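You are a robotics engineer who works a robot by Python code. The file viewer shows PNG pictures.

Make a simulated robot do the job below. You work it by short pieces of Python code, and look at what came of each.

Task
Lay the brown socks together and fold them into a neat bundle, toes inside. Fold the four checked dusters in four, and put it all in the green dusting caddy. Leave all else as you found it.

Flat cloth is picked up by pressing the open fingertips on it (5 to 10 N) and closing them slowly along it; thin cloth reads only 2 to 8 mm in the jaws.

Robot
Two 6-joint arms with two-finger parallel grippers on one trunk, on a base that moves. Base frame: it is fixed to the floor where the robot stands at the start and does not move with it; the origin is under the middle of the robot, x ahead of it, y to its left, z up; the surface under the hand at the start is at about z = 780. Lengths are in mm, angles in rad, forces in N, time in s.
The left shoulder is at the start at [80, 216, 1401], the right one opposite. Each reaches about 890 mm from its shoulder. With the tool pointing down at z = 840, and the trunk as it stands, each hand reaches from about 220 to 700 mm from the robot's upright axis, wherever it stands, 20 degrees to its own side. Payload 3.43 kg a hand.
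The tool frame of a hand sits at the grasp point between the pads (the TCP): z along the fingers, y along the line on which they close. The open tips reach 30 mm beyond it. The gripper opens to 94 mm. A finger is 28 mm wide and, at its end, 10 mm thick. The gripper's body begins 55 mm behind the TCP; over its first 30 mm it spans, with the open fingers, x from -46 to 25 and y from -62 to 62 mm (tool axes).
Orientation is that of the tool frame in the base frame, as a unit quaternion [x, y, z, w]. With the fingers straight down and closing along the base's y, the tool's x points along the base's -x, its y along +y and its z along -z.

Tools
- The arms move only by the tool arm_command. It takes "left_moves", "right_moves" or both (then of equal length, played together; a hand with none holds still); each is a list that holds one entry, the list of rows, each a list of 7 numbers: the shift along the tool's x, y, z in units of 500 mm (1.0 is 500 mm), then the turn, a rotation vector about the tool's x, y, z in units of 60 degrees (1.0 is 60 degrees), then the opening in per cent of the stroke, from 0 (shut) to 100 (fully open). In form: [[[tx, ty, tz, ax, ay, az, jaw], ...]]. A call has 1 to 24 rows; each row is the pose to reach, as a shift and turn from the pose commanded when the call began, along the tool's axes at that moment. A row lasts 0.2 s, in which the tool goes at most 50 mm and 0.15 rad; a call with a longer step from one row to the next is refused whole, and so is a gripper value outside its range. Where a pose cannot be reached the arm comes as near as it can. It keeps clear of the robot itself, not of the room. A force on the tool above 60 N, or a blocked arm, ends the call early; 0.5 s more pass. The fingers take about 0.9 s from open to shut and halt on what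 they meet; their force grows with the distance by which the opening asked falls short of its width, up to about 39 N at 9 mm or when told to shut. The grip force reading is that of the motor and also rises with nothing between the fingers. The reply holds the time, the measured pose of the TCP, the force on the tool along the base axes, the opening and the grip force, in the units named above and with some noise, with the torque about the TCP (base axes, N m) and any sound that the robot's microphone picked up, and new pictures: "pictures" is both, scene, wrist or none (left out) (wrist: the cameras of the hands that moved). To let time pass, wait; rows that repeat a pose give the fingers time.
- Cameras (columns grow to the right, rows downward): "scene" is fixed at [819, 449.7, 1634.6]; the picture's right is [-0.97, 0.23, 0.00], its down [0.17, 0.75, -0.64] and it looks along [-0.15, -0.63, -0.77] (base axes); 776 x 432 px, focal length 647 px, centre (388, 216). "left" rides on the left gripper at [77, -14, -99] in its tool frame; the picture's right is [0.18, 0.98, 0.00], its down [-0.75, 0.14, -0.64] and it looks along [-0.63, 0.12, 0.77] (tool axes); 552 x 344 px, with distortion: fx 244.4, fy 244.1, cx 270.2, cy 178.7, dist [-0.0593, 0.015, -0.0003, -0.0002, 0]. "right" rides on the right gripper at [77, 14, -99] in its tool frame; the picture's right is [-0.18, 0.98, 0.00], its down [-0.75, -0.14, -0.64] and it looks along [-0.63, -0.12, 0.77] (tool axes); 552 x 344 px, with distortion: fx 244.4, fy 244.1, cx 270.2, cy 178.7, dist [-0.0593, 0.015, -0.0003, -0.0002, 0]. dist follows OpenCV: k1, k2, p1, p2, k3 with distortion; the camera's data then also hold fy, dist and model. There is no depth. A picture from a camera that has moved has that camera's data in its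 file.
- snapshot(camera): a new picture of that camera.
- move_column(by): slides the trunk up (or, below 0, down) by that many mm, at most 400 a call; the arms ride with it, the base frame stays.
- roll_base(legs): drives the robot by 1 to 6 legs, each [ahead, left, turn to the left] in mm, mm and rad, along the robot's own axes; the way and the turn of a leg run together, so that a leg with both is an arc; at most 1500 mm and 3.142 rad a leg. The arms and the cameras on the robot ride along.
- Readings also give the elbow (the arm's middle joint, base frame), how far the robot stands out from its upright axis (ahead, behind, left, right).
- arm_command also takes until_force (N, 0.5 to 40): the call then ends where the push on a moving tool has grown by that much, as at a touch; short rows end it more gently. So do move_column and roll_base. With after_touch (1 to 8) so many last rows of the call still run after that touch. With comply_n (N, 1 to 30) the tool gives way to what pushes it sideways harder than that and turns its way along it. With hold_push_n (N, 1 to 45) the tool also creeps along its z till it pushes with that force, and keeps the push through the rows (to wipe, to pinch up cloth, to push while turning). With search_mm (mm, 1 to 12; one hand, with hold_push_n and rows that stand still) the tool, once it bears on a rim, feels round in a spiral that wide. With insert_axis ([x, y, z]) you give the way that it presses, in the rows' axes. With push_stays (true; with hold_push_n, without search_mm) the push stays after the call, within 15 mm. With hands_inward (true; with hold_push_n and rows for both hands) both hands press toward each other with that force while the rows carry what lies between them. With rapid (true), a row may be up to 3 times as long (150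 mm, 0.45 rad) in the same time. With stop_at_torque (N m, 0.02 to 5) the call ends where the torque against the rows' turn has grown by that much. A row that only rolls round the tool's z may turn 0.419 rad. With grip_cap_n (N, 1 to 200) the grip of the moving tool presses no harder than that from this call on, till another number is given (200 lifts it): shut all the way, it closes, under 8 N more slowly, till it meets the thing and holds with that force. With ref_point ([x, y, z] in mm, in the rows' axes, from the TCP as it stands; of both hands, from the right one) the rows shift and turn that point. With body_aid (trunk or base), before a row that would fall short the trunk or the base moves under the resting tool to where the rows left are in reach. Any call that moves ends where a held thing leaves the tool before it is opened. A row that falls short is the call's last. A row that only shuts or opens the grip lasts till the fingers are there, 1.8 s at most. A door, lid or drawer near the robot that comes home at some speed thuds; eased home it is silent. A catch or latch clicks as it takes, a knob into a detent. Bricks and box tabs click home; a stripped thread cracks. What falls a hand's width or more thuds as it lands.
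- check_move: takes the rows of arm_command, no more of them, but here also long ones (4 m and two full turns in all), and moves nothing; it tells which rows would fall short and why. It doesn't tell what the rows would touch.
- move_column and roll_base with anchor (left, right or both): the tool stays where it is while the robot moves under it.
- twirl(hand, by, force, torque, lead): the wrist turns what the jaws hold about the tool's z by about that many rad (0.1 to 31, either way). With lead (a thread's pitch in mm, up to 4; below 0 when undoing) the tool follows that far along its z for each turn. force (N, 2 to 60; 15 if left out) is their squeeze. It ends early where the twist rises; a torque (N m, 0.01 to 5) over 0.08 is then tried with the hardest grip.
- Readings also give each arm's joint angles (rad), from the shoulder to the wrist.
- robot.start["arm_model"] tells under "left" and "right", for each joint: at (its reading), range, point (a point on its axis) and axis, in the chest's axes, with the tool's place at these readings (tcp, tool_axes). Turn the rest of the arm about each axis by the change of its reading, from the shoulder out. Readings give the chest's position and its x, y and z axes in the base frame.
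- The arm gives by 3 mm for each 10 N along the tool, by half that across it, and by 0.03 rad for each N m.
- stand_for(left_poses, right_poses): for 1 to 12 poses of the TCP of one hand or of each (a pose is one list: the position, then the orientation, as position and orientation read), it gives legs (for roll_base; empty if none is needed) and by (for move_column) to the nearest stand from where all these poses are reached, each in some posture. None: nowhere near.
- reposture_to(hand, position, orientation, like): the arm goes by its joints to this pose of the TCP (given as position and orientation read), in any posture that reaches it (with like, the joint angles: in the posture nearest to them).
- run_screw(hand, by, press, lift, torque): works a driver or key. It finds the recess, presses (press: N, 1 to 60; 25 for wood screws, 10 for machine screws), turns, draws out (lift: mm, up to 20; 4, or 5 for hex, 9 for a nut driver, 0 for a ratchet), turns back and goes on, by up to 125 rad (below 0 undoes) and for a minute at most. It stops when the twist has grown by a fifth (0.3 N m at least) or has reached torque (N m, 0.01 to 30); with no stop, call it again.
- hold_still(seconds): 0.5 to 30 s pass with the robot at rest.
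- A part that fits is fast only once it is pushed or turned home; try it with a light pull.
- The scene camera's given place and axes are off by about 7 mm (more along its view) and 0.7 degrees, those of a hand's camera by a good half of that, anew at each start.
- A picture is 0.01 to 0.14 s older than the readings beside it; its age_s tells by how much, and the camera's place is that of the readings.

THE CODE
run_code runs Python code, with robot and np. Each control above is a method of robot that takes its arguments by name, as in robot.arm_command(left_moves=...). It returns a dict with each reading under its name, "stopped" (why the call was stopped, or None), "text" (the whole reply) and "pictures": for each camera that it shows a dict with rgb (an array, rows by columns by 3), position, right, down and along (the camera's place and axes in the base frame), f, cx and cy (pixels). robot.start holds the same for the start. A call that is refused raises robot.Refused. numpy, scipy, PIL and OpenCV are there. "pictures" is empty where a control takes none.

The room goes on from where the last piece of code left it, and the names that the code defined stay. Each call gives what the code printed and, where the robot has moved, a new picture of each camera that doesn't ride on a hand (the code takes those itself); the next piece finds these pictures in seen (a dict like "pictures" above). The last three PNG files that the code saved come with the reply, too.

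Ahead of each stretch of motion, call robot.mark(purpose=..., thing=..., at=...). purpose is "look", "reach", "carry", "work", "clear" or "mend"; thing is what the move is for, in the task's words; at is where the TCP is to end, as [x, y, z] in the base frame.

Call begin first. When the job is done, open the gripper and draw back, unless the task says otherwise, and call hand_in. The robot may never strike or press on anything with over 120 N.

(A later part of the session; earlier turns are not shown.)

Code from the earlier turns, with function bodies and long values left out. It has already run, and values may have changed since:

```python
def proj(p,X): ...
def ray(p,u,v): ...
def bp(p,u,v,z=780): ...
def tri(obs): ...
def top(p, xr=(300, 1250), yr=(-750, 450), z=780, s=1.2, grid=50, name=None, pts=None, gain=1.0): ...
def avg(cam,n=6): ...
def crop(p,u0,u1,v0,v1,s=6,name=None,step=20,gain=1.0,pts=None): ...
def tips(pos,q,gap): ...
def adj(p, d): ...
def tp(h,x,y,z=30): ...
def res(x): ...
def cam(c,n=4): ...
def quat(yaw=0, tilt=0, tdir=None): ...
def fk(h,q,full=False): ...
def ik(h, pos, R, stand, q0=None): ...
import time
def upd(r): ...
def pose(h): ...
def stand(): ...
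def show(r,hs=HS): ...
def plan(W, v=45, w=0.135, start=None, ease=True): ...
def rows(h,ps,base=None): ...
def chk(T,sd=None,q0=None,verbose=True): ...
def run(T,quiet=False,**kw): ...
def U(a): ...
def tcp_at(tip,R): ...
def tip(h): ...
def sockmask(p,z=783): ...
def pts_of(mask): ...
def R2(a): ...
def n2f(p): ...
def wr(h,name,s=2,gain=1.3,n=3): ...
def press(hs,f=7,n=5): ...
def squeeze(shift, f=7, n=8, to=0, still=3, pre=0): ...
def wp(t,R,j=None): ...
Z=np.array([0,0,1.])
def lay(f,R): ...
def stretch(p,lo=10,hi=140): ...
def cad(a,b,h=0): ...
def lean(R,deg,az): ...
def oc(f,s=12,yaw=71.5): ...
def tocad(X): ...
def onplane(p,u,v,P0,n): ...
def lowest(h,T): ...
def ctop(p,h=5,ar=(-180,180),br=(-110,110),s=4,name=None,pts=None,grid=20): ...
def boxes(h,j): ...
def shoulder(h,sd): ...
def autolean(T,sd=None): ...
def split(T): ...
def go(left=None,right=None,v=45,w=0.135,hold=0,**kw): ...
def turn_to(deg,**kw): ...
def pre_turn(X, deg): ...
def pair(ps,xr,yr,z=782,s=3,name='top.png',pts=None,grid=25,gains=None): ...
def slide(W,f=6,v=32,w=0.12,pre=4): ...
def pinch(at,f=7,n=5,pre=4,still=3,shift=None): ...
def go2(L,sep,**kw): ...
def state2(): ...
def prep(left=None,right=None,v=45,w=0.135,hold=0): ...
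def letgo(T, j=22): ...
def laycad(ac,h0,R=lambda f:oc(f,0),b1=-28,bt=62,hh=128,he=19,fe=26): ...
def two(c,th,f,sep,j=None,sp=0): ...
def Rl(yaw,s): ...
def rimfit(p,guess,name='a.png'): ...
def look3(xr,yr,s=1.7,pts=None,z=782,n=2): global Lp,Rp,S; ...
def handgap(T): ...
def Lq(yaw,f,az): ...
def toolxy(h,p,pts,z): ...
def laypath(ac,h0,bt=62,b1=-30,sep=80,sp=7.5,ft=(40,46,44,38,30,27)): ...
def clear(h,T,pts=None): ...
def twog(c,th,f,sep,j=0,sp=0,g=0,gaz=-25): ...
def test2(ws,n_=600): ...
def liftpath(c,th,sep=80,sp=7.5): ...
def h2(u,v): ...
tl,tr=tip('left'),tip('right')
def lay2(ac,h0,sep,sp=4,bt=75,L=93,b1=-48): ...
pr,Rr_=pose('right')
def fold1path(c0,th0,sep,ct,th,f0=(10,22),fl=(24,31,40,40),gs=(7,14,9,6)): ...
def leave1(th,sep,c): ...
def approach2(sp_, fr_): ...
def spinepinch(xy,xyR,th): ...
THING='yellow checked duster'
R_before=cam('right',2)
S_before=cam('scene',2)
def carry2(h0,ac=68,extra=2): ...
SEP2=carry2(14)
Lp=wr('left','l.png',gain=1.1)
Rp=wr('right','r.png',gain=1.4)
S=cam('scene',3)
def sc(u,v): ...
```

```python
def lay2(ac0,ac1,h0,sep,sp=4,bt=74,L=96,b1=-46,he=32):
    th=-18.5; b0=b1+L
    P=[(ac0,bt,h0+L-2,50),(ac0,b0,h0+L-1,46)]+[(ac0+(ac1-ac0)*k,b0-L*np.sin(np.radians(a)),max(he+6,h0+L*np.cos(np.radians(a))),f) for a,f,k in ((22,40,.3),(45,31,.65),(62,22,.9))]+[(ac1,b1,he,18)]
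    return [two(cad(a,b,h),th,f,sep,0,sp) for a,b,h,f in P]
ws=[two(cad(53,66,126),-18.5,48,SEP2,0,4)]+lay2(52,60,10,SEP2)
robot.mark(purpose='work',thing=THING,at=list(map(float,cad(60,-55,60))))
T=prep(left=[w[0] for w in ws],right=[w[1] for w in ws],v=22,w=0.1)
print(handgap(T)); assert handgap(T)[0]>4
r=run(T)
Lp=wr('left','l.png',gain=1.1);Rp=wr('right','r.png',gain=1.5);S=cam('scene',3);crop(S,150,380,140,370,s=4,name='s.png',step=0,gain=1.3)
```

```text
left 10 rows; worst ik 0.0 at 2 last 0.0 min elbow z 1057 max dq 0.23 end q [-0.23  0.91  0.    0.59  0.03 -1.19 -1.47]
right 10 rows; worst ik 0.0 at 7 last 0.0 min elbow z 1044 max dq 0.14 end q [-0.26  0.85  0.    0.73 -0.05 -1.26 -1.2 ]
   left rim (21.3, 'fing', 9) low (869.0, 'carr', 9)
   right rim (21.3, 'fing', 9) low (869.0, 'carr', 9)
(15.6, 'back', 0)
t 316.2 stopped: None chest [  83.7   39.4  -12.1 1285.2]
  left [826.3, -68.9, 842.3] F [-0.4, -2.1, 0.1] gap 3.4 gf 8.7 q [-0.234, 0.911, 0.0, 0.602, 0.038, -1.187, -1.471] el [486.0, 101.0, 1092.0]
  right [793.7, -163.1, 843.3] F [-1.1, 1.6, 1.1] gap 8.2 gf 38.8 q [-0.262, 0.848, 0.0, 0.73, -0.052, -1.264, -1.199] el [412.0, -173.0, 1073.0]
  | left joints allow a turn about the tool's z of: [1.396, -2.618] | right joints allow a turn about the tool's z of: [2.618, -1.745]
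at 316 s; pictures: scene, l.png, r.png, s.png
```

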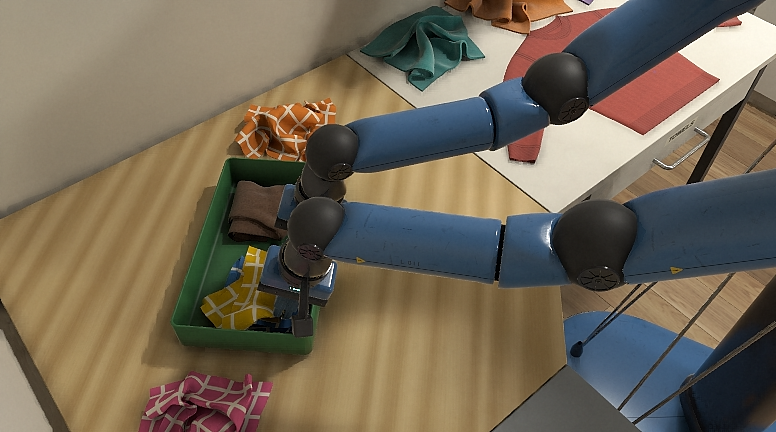

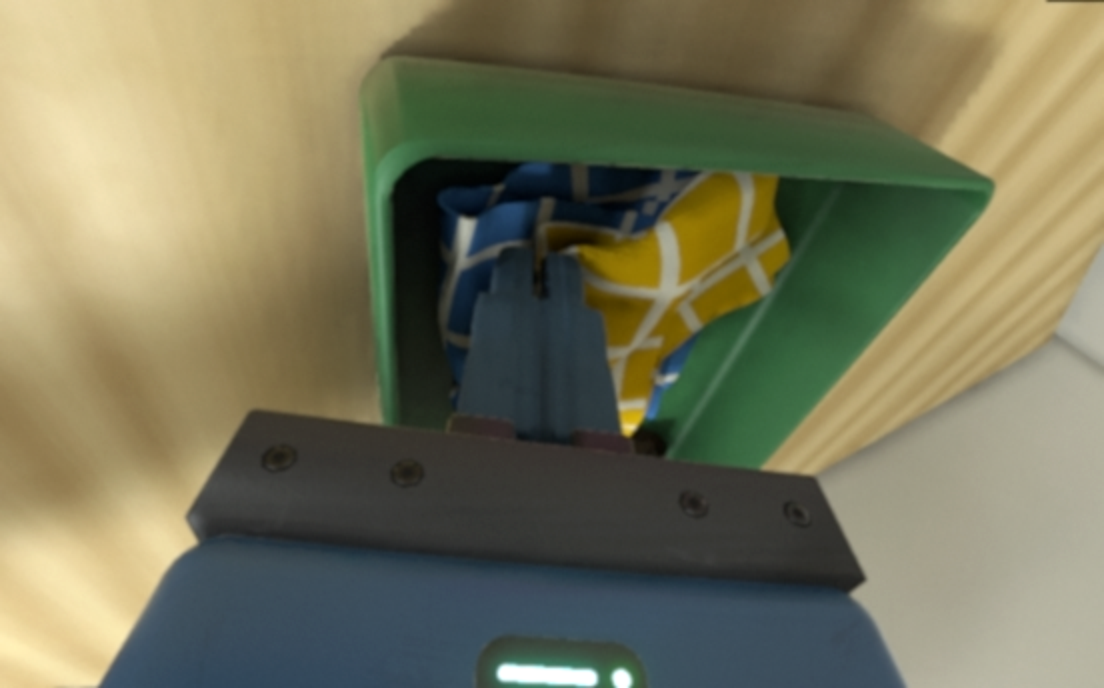

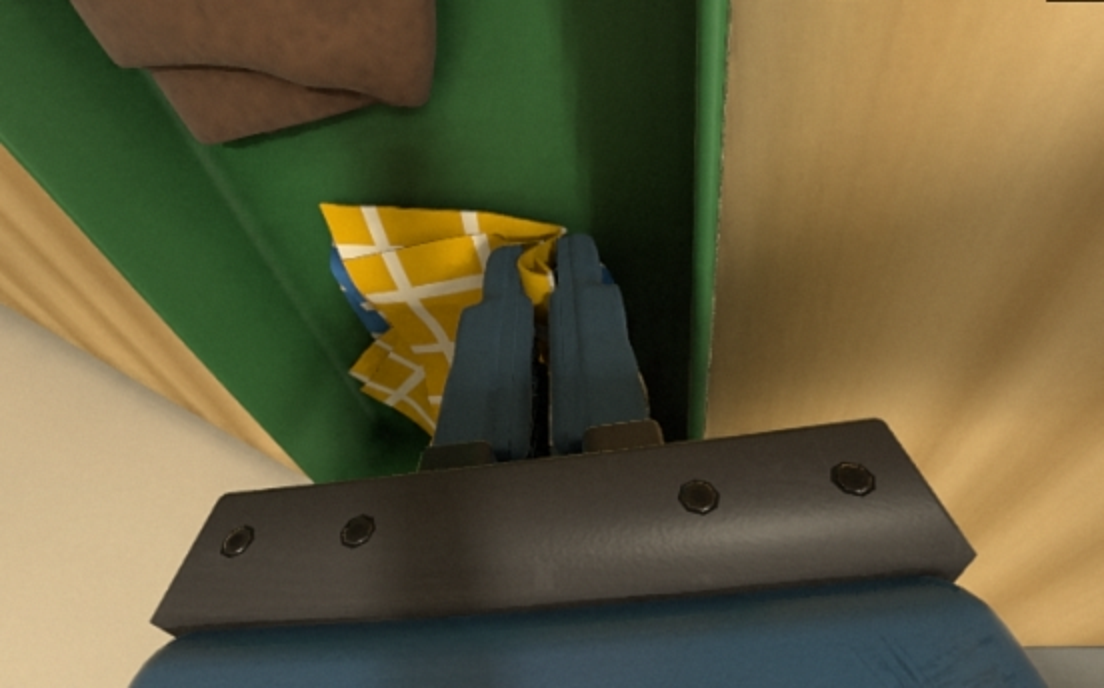

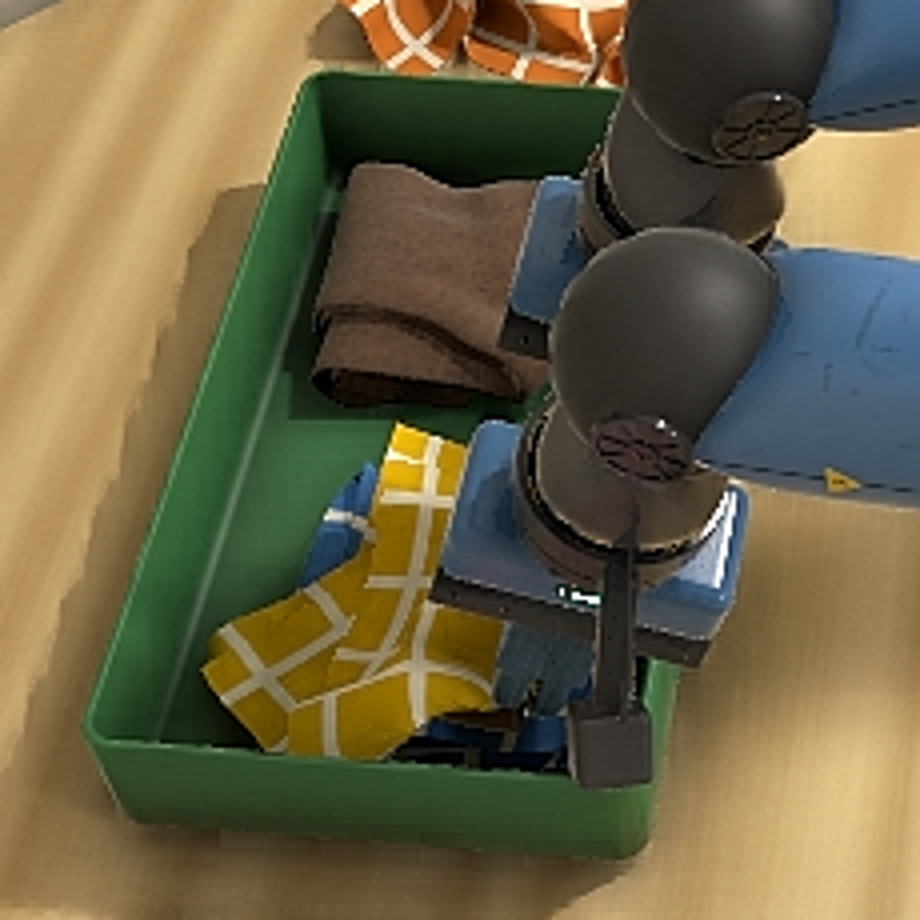

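```python
robot.mark(purpose='mend',thing=THING,at=[700,40,985])
ws=[two(cad(60,-22,90),-18.5,28,SEP2,0,4),two(cad(60,8,165),-18.5,42,SEP2,0,4),two(cad(66,-10,212),-18.5,44,SEP2,0,4),two([750,-30,995],-24,38,SEP2,0,4),two([690,85,975],-35,34,SEP2,0,4)]
print(test2(ws))
T=prep(left=[w[0] for w in ws],right=[w[1] for w in ws],v=[25,28,30,40,40],w=0.115)
g=handgap(T); print(g); assert g[0]>3
r=run(T); time.sleep(0.6)
Lp=wr('left','l.png',gain=1.1);Rp=wr('right','r.png',gain=1.4);S=cam('scene',3);crop(S,150,520,200,432,s=4,name='s.png',step=0,gain=1.2)
```

```text
((15.4, 'back', 6), (37.5, 'fing', 0), (37.2, 'fing', 0), 'every row is in reach')
left 15 rows; worst ik 0.0 at 14 last 0.0 min elbow z 963 max dq 0.17 end q [ 0.16  0.38  0.    2.01  0.38 -1.88 -1.94]
right 15 rows; worst ik 0.0 at 6 last 0.0 min elbow z 1004 max dq 0.12 end q [-0.81  0.63  0.    1.57 -0.54 -1.85 -0.62]
   left rim (30.4, 'fing', 0) low (881.1, 'carr', 0)
   right rim (30.1, 'fing', 0) low (882.1, 'carr', 0)
(15.4, 'back', 9)
t 320.5 stopped: None chest [  83.7   39.3  -12.1 1285.2]
  left [704.4, 134.7, 1001.8] F [-0.6, -3.2, -0.5] gap 3.4 gf 8.7 q [0.157, 0.384, 0.0, 2.014, 0.379, -1.888, -1.937] el [376.0, 224.0, 963.0]
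  right [647.8, 53.6, 999.5] F [-0.9, 1.0, -1.3] gap 8.2 gf 38.8 q [-0.813, 0.625, 0.0, 1.573, -0.543, -1.847, -0.621] el [316.0, -51.0, 1013.0]
  | left joints allow a turn about the tool's z of: [1.047, -2.618] | right joints allow a turn about the tool's z of: [2.618, -2.269]
at 321 s; pictures: scene, l.png, r.png, s.png
```

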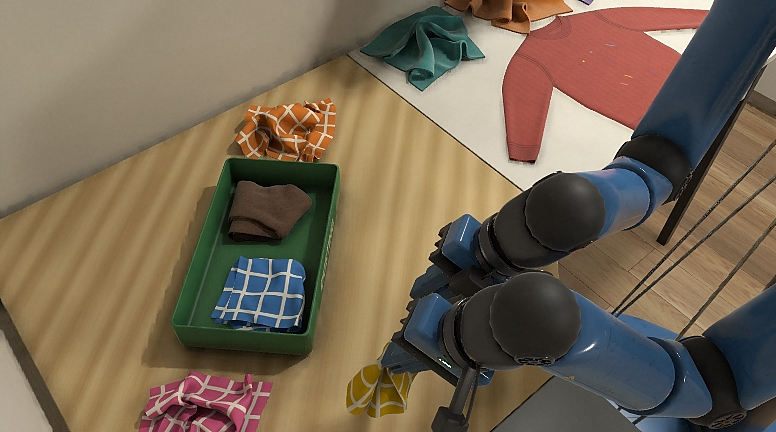

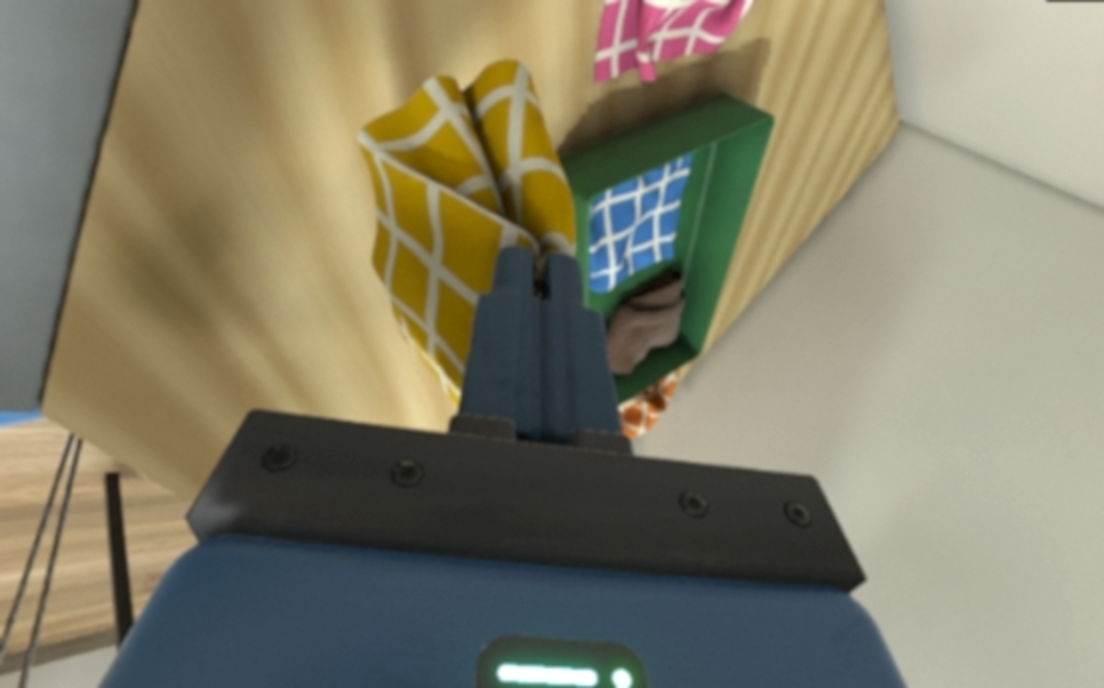

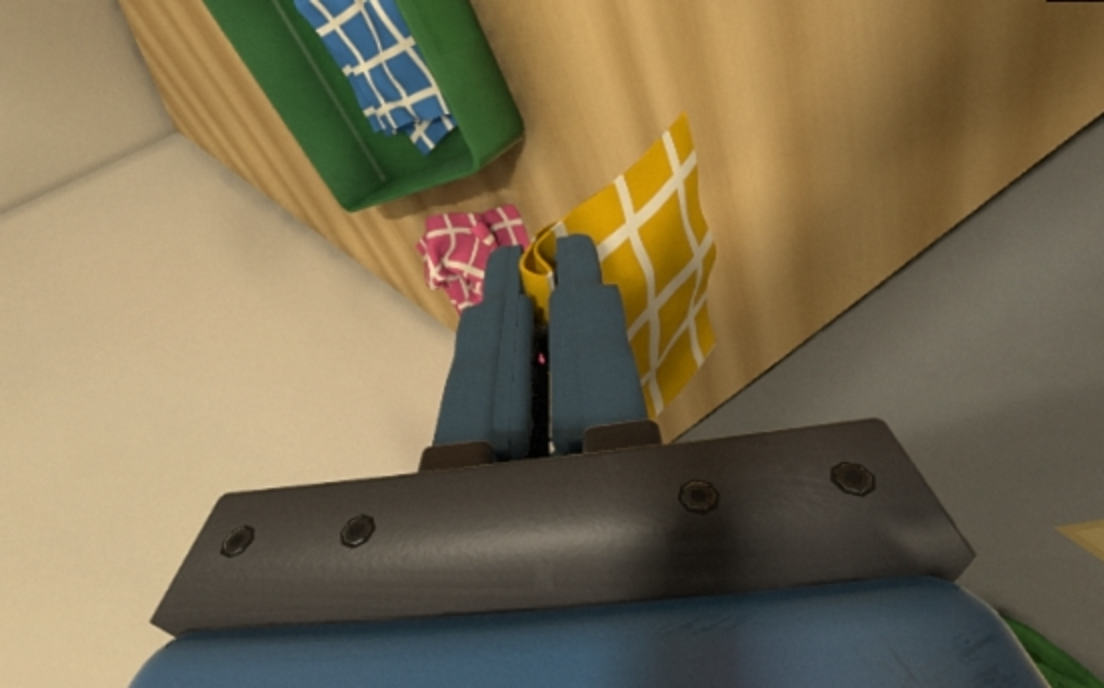

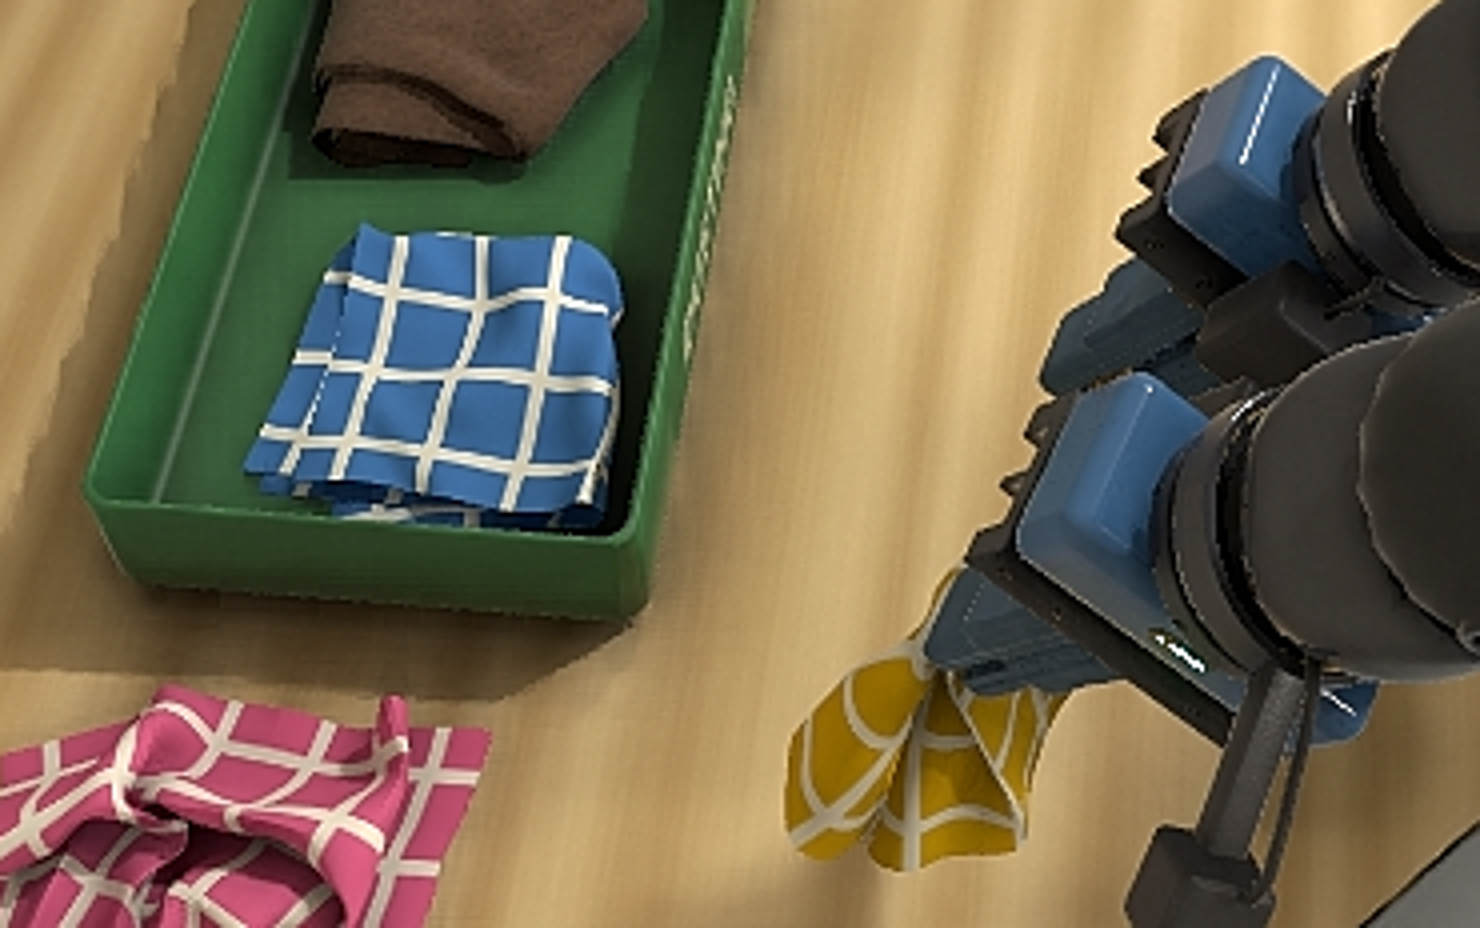

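```python
F=U(-35); ct=np.array([672,98,780.])
ws=[two(ct+a*F+h*Z,-35,f,SEP2,0,4) for a,h,f in ((8,140,32),(-6,102,30),(-56,66,28),(-98,28,28),(-116,14,28))]
robot.mark(purpose='mend',thing=THING,at=[565,172,820])
T=prep(left=[w[0] for w in ws],right=[w[1] for w in ws],v=30,w=0.115)
r=run(T)
c,th,sep=state2()
tl,tr=tip('left'),tip('right'); Rl,Rr_=pose('left')[1],pose('right')[1]
T=prep(left=[wp(tl-10*F+14*Z,Rl,18),wp(tl-20*F+45*Z,Rl,22),wp([590,262,860],lean(quat(-125),16,-10),30)],right=[wp(tr-10*F+14*Z,Rr_,20),wp(tr-14*F+45*Z,Rr_,24),wp([600,88,840],lean(quat(40),8,20),26)],v=[16,30,35],w=0.135)
g=handgap(T); print(g); assert g[0]>3
r=run(letgo(T,18))
look3((500,800),(0,300),s=2.1)
Lp=wr('left','l.png',gain=1.0);Rp=wr('right','r.png',gain=1.2)
```

```text
left 9 rows; worst ik 0.0 at 7 last 0.0 min elbow z 921 max dq 0.06 end q [ 0.36 -0.07  0.    2.01  0.38 -1.61 -2.27]
right 9 rows; worst ik 0.0 at 1 last 0.0 min elbow z 966 max dq 0.06 end q [-1.04  0.4   0.    1.4  -0.47 -1.64 -0.22]
   left rim (172.1, 'fing', 2) low (838.1, 'body', 8)
   right rim (168.6, 'fing', 2) low (838.1, 'body', 8)
right hand would fall short: row 8, 9 (row 8: the arm would meet the robot's body; short by 17.0 mm and 0.0 rad; no clear posture reaches the last pose from here; it does with the base 0.0 mm ahead and 100.0 to the left; it does with the tool turned by [0.227, 0.07, 0.105] rad about the base axes; with body_aid the robot looks for a place from which the rows are in reach)
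Traceback (most recent call last):
  File "code119", line 4, in <module>
    T=prep(left=[w[0] for w in ws],right=[w[1] for w in ws],v=30,w=0.115)
  File "code41", line 6, in prep
    if 'every row is in reach' not in r['text']: print(r['text']); raise RuntimeError('check_move: falls short')
                                                                   ^^^^^^^^^^^^^^^^^^^^^^^^^^^^^^^^^^^^^^^^^^^^^
RuntimeError: check_move: falls short
at 321 s; pictures: scene
```

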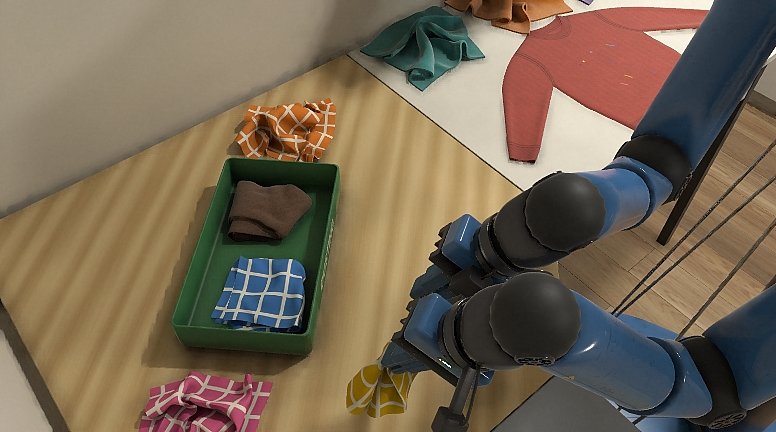

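```python
F=U(-35); ct=np.array([688,88,780.])
ws=[two(ct+a*F+h*Z,-35,f,SEP2,0,4) for a,h,f in ((2,140,30),(-6,102,26),(-56,66,20),(-98,28,17),(-116,14,16))]
robot.mark(purpose='mend',thing=THING,at=[586,160,822])
T=prep(left=[w[0] for w in ws],right=[w[1] for w in ws],v=30,w=0.115)
r=run(T)
c,th,sep=state2()
tl,tr=tip('left'),tip('right'); Rl,Rr_=pose('left')[1],pose('right')[1]
T=prep(left=[wp(tl-5*F+16*Z,Rl,18),wp(tl-10*F+48*Z,Rl,22),wp([610,255,860],lean(quat(-125),16,-10),30)],right=[wp(tr-5*F+16*Z,Rr_,20),wp(tr-4*F+48*Z,Rr_,24),wp([630,70,838],lean(quat(40),8,20),26)],v=[16,30,35],w=0.135)
g=handgap(T); print(g); assert g[0]>3
r=run(letgo(T,18))
look3((500,800),(0,300),s=2.1)
Lp=wr('left','l.png',gain=1.0);Rp=wr('right','r.png',gain=1.2)
```

```text
left 9 rows; worst ik 0.0 at 5 last 0.0 min elbow z 927 max dq 0.05 end q [ 0.24  0.08  0.    1.91  0.23 -1.79 -2.15]
right 9 rows; worst ik 0.0 at 1 last 0.0 min elbow z 974 max dq 0.05 end q [-0.91  0.45  0.    1.38 -0.25 -1.68 -0.31]
   left rim (157.6, 'fing', 2) low (850.6, 'carr', 8)
   right rim (153.3, 'fing', 2) low (850.6, 'carr', 8)
t 323.2 stopped: None chest [  83.6   39.3  -12.1 1285.2]
  left [613.5, 200.4, 822.9] F [0.2, -2.5, 0.2] gap 3.4 gf 8.7 q [0.237, 0.073, 0.0, 1.911, 0.222, -1.794, -2.147] el [270.0, 235.0, 927.0]
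  right [558.2, 118.0, 821.8] F [-3.3, 0.1, 0.1] gap 8.2 gf 38.3 q [-0.913, 0.445, 0.0, 1.381, -0.257, -1.677, -0.312] el [261.0, -66.0, 974.0]
  | left joints allow a turn about the tool's z of: [0.698, -2.618] | right joints allow a turn about the tool's z of: [2.618, -2.618]
left 7 rows; worst ik 0.0 at 2 last 0.0 min elbow z 927 max dq 0.07 end q [ 0.31  0.07  0.    2.13  0.08 -1.94 -2.24]
right 7 rows; worst ik 0.0 at 4 last 0.0 min elbow z 974 max dq 0.08 end q [-0.68  0.58  0.    1.32 -0.02 -1.76 -0.23]
   left rim (243.5, 'body', 0) low (856.8, 'carr', 0)
   right rim (158.1, 'body', 6) low (855.1, 'carr', 0)
(14.9, 'back', 1)
t 326.1 stopped: None chest [  83.5   39.5  -12.1 1285.2]
  left [602.4, 255.9, 888.1] F [0.3, -0.3, -1.5] gap 29.2 gf 0.0 q [0.305, 0.077, 0.0, 2.131, 0.082, -1.937, -2.241] el [270.9, 240.0, 927.0]
  right [625.9, 68.9, 867.9] F [-1.2, 1.3, -0.3] gap 24.1 gf 0.0 q [-0.684, 0.581, 0.0, 1.321, -0.017, -1.765, -0.23] el [321.0, -83.0, 1003.0]
  | left joints allow a turn about the tool's z of: [0.698, -5.236] | right joints allow a turn about the tool's z of: [3.142, -2.618]
at 326 s; pictures: scene, top.png, l.png, r.png
```

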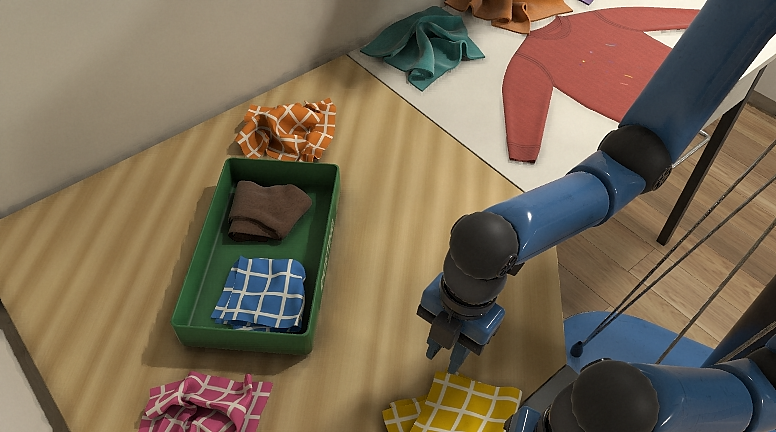

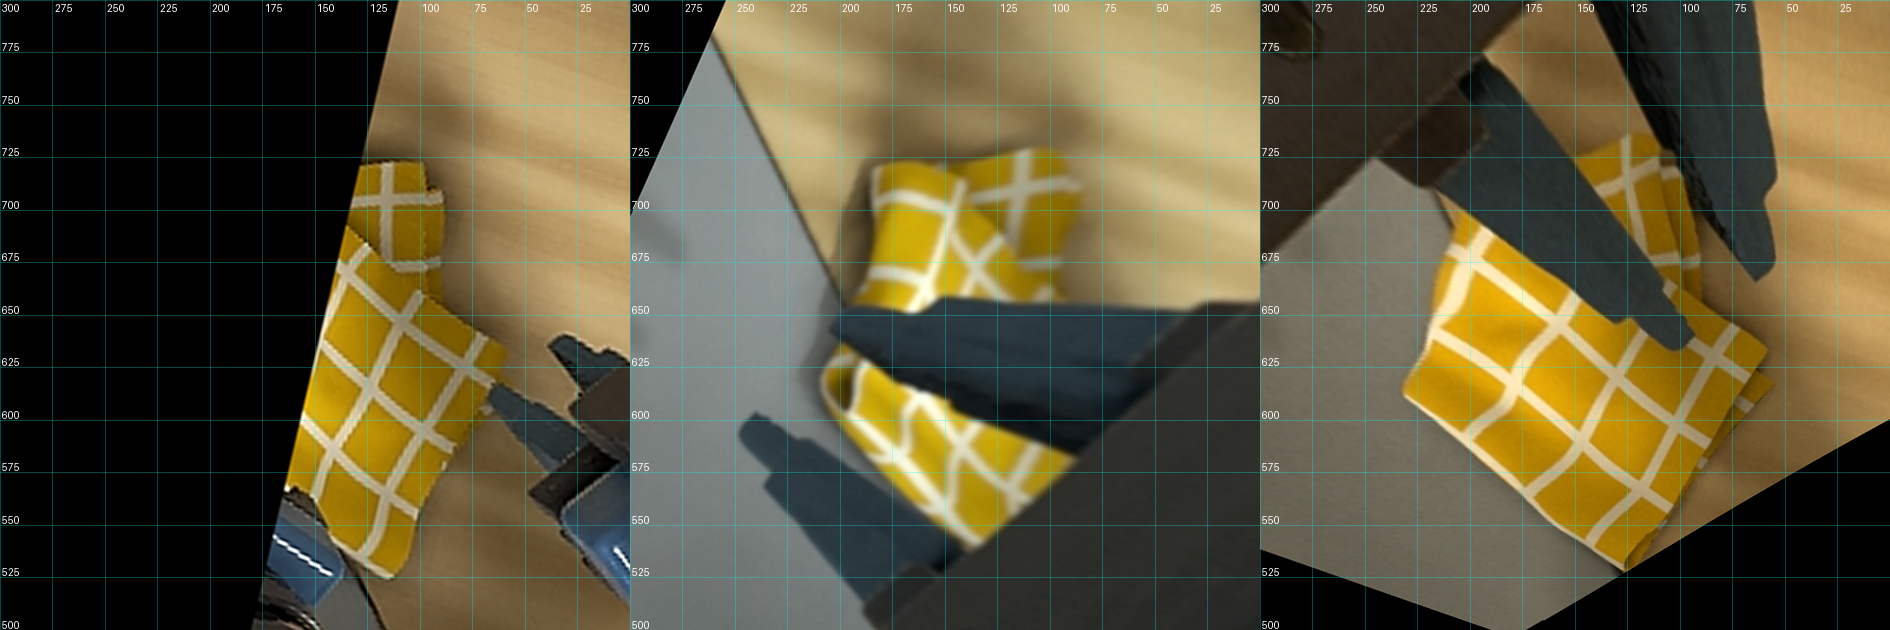

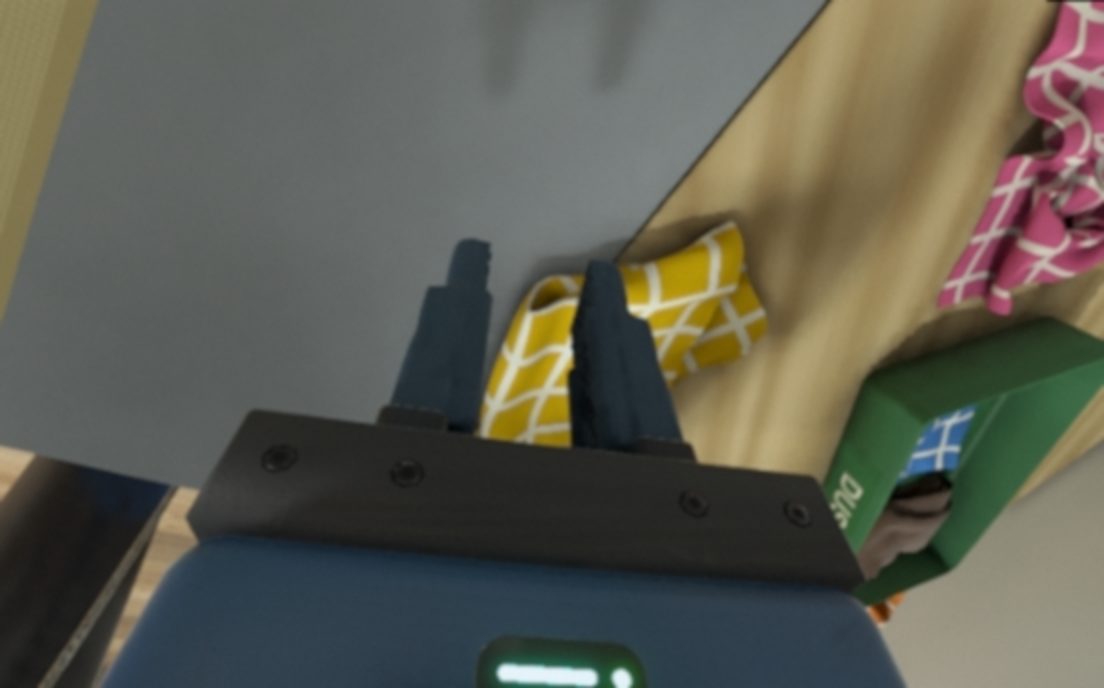

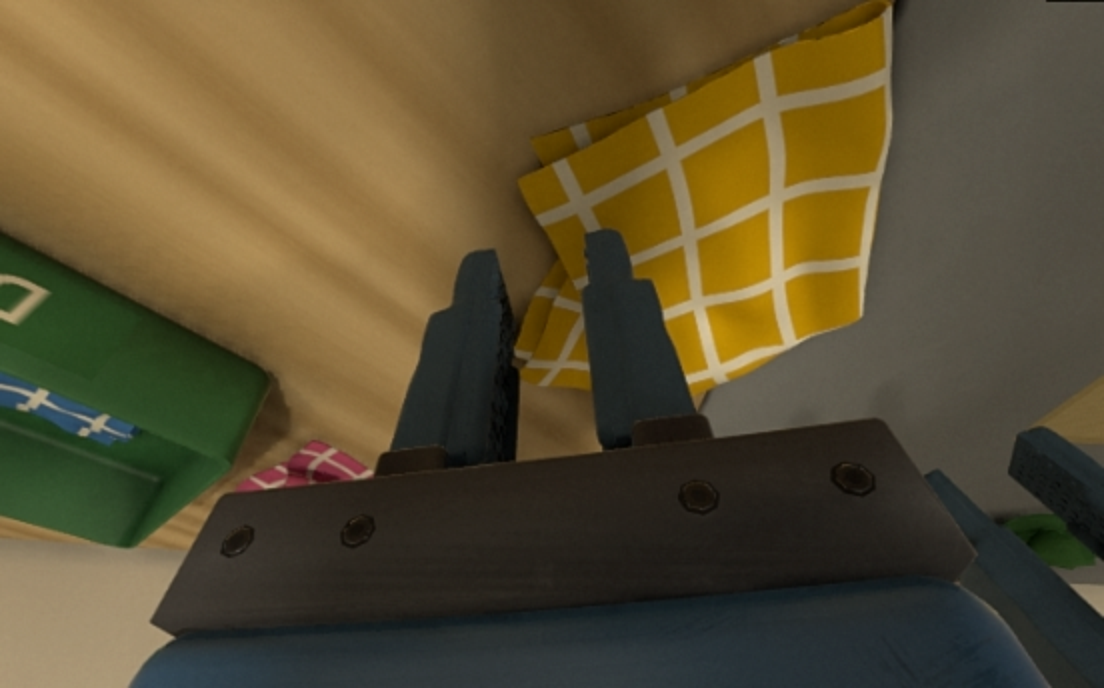

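```python
g_=np.array([627.5,81,0.])
robot.mark(purpose='mend',thing=THING,at=[627,81,813])
r=go(right=[(g_+[0,-2,845],quat(20),26),(g_+819*Z,quat(14),26)],v=[30,20])
r=pinch({'right':g_+815*Z},f=6,n=4,pre=3,still=3)
t0=tip('right')
robot.mark(purpose='mend',thing=THING,at=[630,20,855])
r=go(right=[wp(t0+[1,-12,22],quat(14),0),wp([630,25,825],quat(12),0)],v=25)
look3((500,800),(-50,250),s=2.1)
Lp=wr('left','l.png',gain=1.0);Rp=wr('right','r.png',gain=1.2)
```

```text
right 6 rows; worst ik 0.0 at 5 last 0.0 min elbow z 1007 max dq 0.11 end q [-0.69  0.68  0.    0.99  0.   -1.67  0.24]
   right rim (144.6, 'body', 5) low (857.0, 'carr', 5)
t 327.7 stopped: None chest [  83.6   39.5  -12.1 1285.2]
  right [628.0, 80.7, 818.7] F [-0.3, 0.0, -0.2] gap 24.1 gf 0.1 q [-0.695, 0.688, 0.0, 0.984, 0.002, -1.676, 0.239] el [345.0, -68.0, 1029.0]
  | right joints allow a turn about the tool's z of: [2.618, -3.142]
t 335.5 stopped: None chest [  82.7   39.7  -12.1 1285.2]
  right [627.6, 82.9, 814.1] F [-1.6, 1.5, 5.9] gap 0.0 gf 16.4 q [-0.696, 0.686, 0.0, 0.972, 0.002, -1.653, 0.237] el [345.0, -67.0, 1028.0]
  | right joints allow a turn about the tool's z of: [2.618, -3.142]
right 5 rows; worst ik 0.0 at 3 last 0.0 min elbow z 1012 max dq 0.07 end q [-0.6   0.62  0.    1.22  0.   -1.84  0.18]
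   right rim (139.3, 'body', 4) low (862.6, 'carr', 0)
t 337.2 stopped: None chest [  83.7   39.6  -12.1 1285.2]
  right [629.2, 23.8, 851.6] F [-0.7, -2.0, -1.6] gap 0.0 gf 16.6 q [-0.604, 0.611, 0.0, 1.223, -0.003, -1.834, 0.188] el [337.0, -97.0, 1010.0]
  | right joints allow a turn about the tool's z of: [2.793, -3.142]
at 337 s; pictures: scene, top.png, l.png, r.png
```

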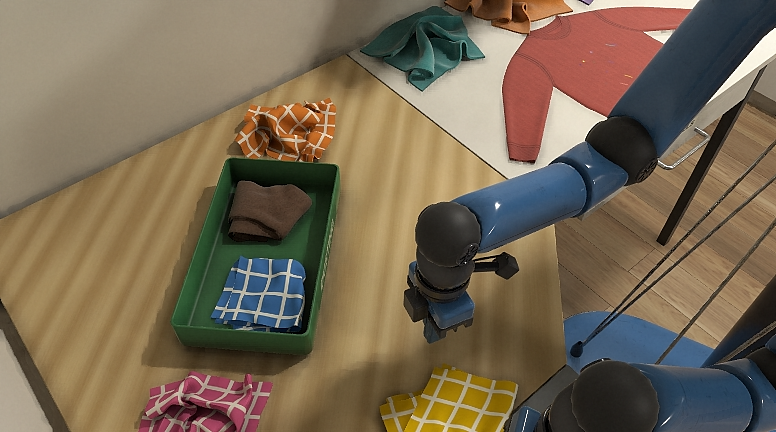

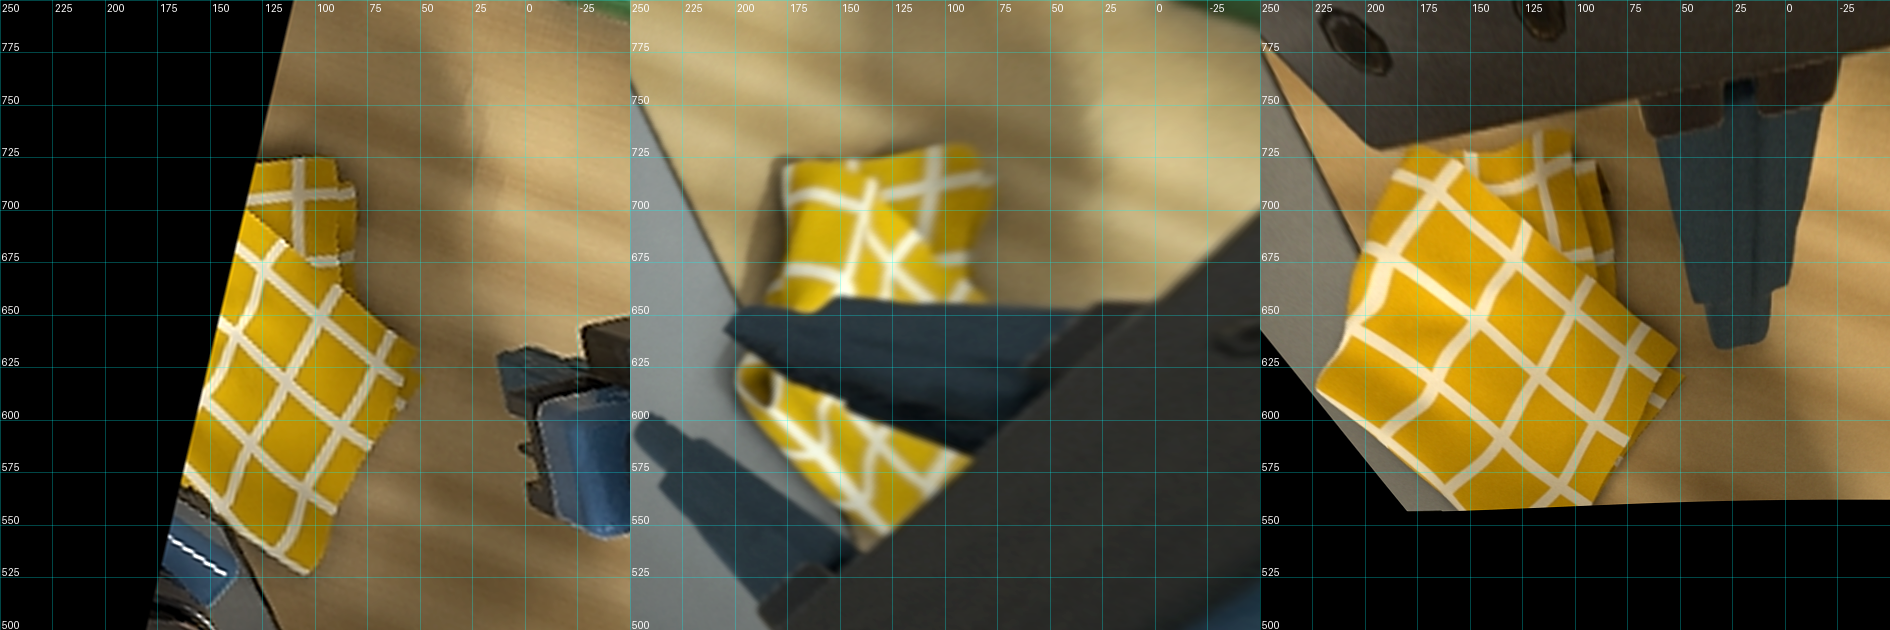

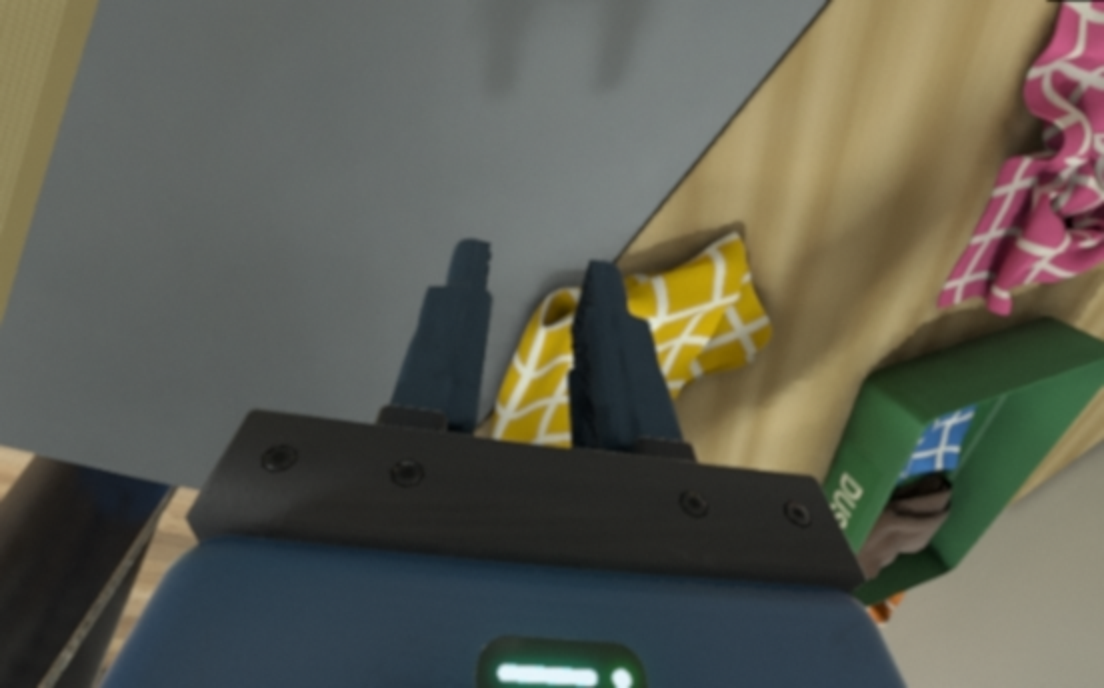

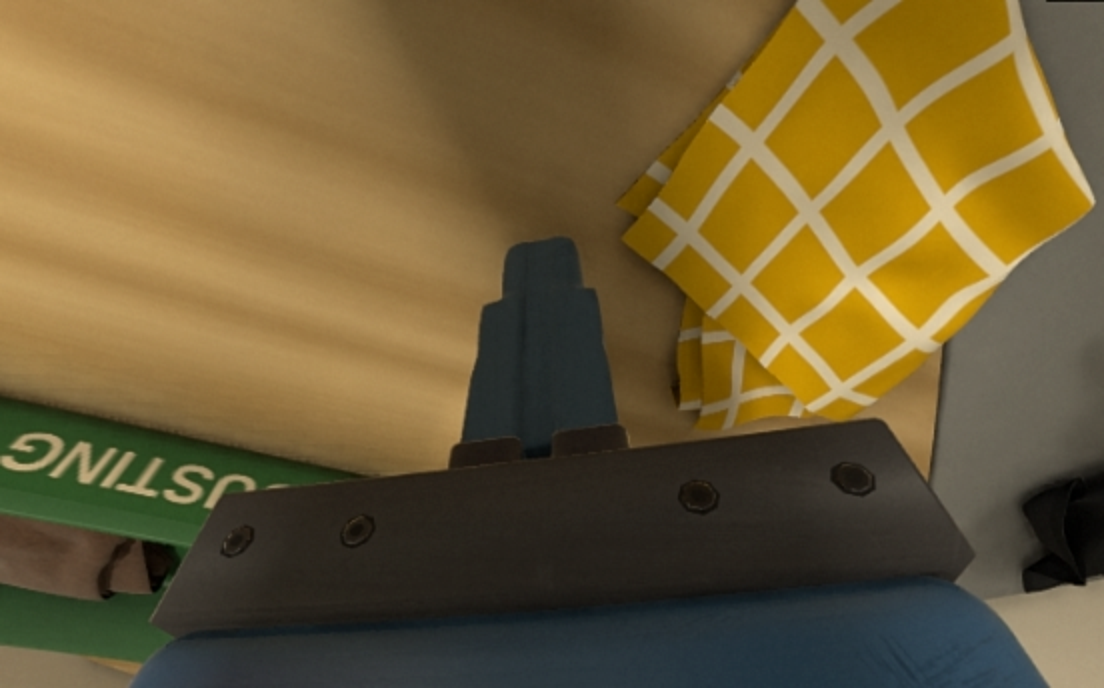

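```python
K=np.array([634.,52,0]); g_=K+35*U(103)+3*U(13)
Rq=lean(quat(13),2,103)   # outer finger slightly lower
print((Rq.apply([0,-20,30]))[2],(Rq.apply([0,20,30]))[2],Rq.apply([0,1,0]))
robot.mark(purpose='mend',thing=THING,at=list(map(float,g_+813*Z)))
r=go(right=[(g_+[1,-8,840],Rq,38),(g_+819*Z,Rq,38)],v=[30,20])
r=pinch({'right':g_+815*Z},f=7,n=5,pre=3,still=3)
Rp=wr('right','r.png',gain=1.3)
```

```text
-30.679714744622895 -29.283734876522857 [-0.22  0.97  0.03]
right 5 rows; worst ik 0.0 at 1 last 0.0 min elbow z 1014 max dq 0.07 end q [-0.69  0.69  0.    0.98  0.03 -1.66  0.26]
   right rim (141.4, 'body', 0) low (855.4, 'carr', 4)
t 338.6 stopped: None chest [  83.5   39.4  -12.1 1285.2]
  right [629.1, 87.1, 818.9] F [-0.5, -0.8, -0.7] gap 38.1 gf 0.1 q [-0.693, 0.695, 0.0, 0.972, 0.03, -1.658, 0.257] el [347.0, -67.0, 1031.0]
  | right joints allow a turn about the tool's z of: [2.618, -3.142]
t 346.0 stopped: None chest [  82.8   39.2  -12.1 1285.1]
  right [629.4, 86.3, 813.8] F [-0.4, -2.1, 8.4] gap 8.2 gf 5.8 q [-0.689, 0.695, 0.0, 0.953, 0.033, -1.639, 0.255] el [348.0, -68.0, 1030.9]
  | right joints allow a turn about the tool's z of: [2.618, -3.142]
at 346 s; pictures: scene, r.png
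```

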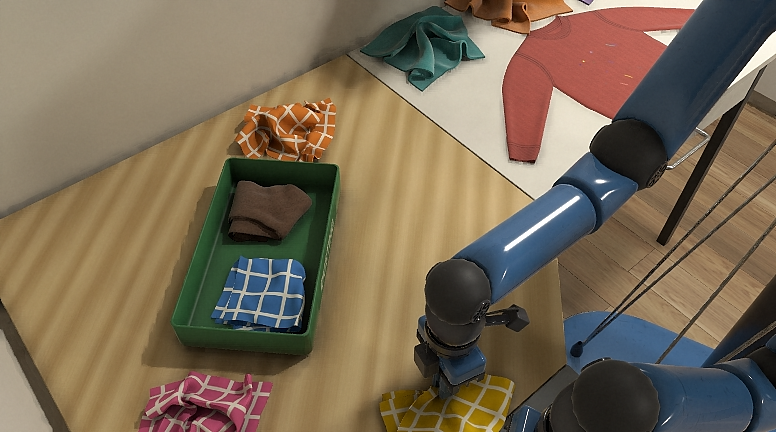

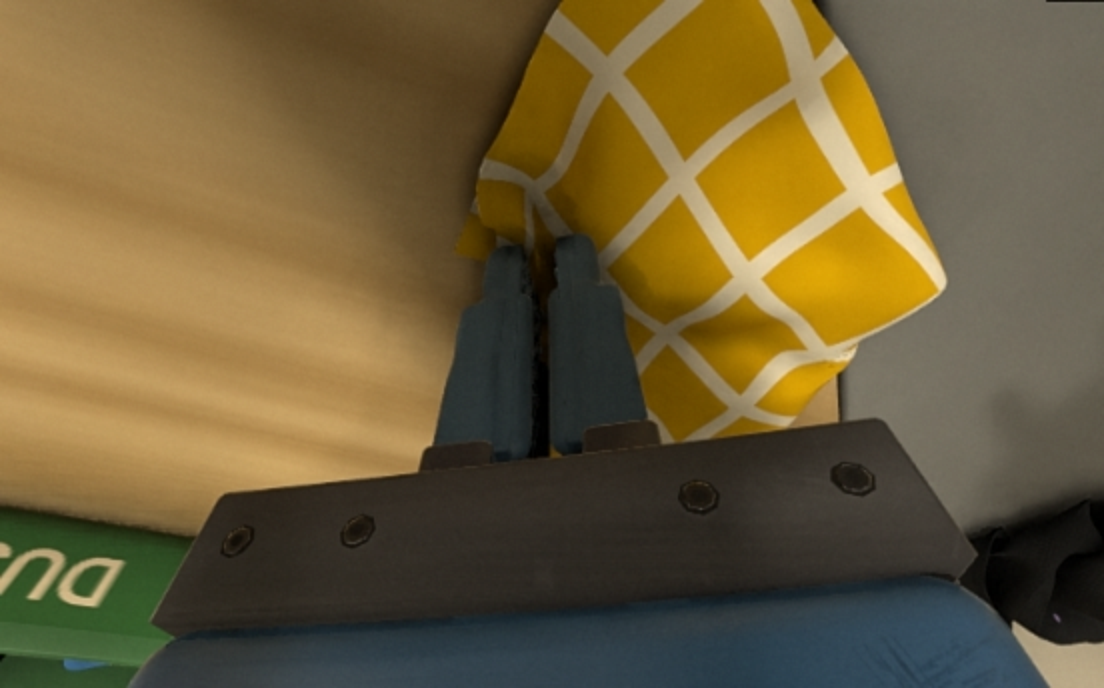

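```python
t0=tip('right')
robot.mark(purpose='mend',thing=THING,at=[630,25,850])
r=go(right=[wp(t0+[0,-6,20],quat(13),0),wp([630,35,822],quat(12),0)],v=20)
look3((500,800),(-50,250),s=2.1)
Lp=wr('left','l.png',gain=1.0);Rp=wr('right','r.png',gain=1.3)
```

```text
right 5 rows; worst ik 0.0 at 3 last 0.0 min elbow z 1014 max dq 0.07 end q [-0.62  0.63  0.    1.19  0.   -1.82  0.2 ]
   right rim (140.8, 'body', 4) low (862.0, 'carr', 0)
t 347.5 stopped: None chest [  83.5   39.5  -12.1 1285.2]
  right [629.7, 35.1, 848.3] F [-1.6, 2.4, -0.2] gap 2.4 gf 29.7 q [-0.621, 0.628, 0.0, 1.183, 0.0, -1.815, 0.197] el [339.1, -91.0, 1014.0]
  | right joints allow a turn about the tool's z of: [2.793, -3.142]
at 347 s; pictures: scene, top.png, l.png, r.png
```

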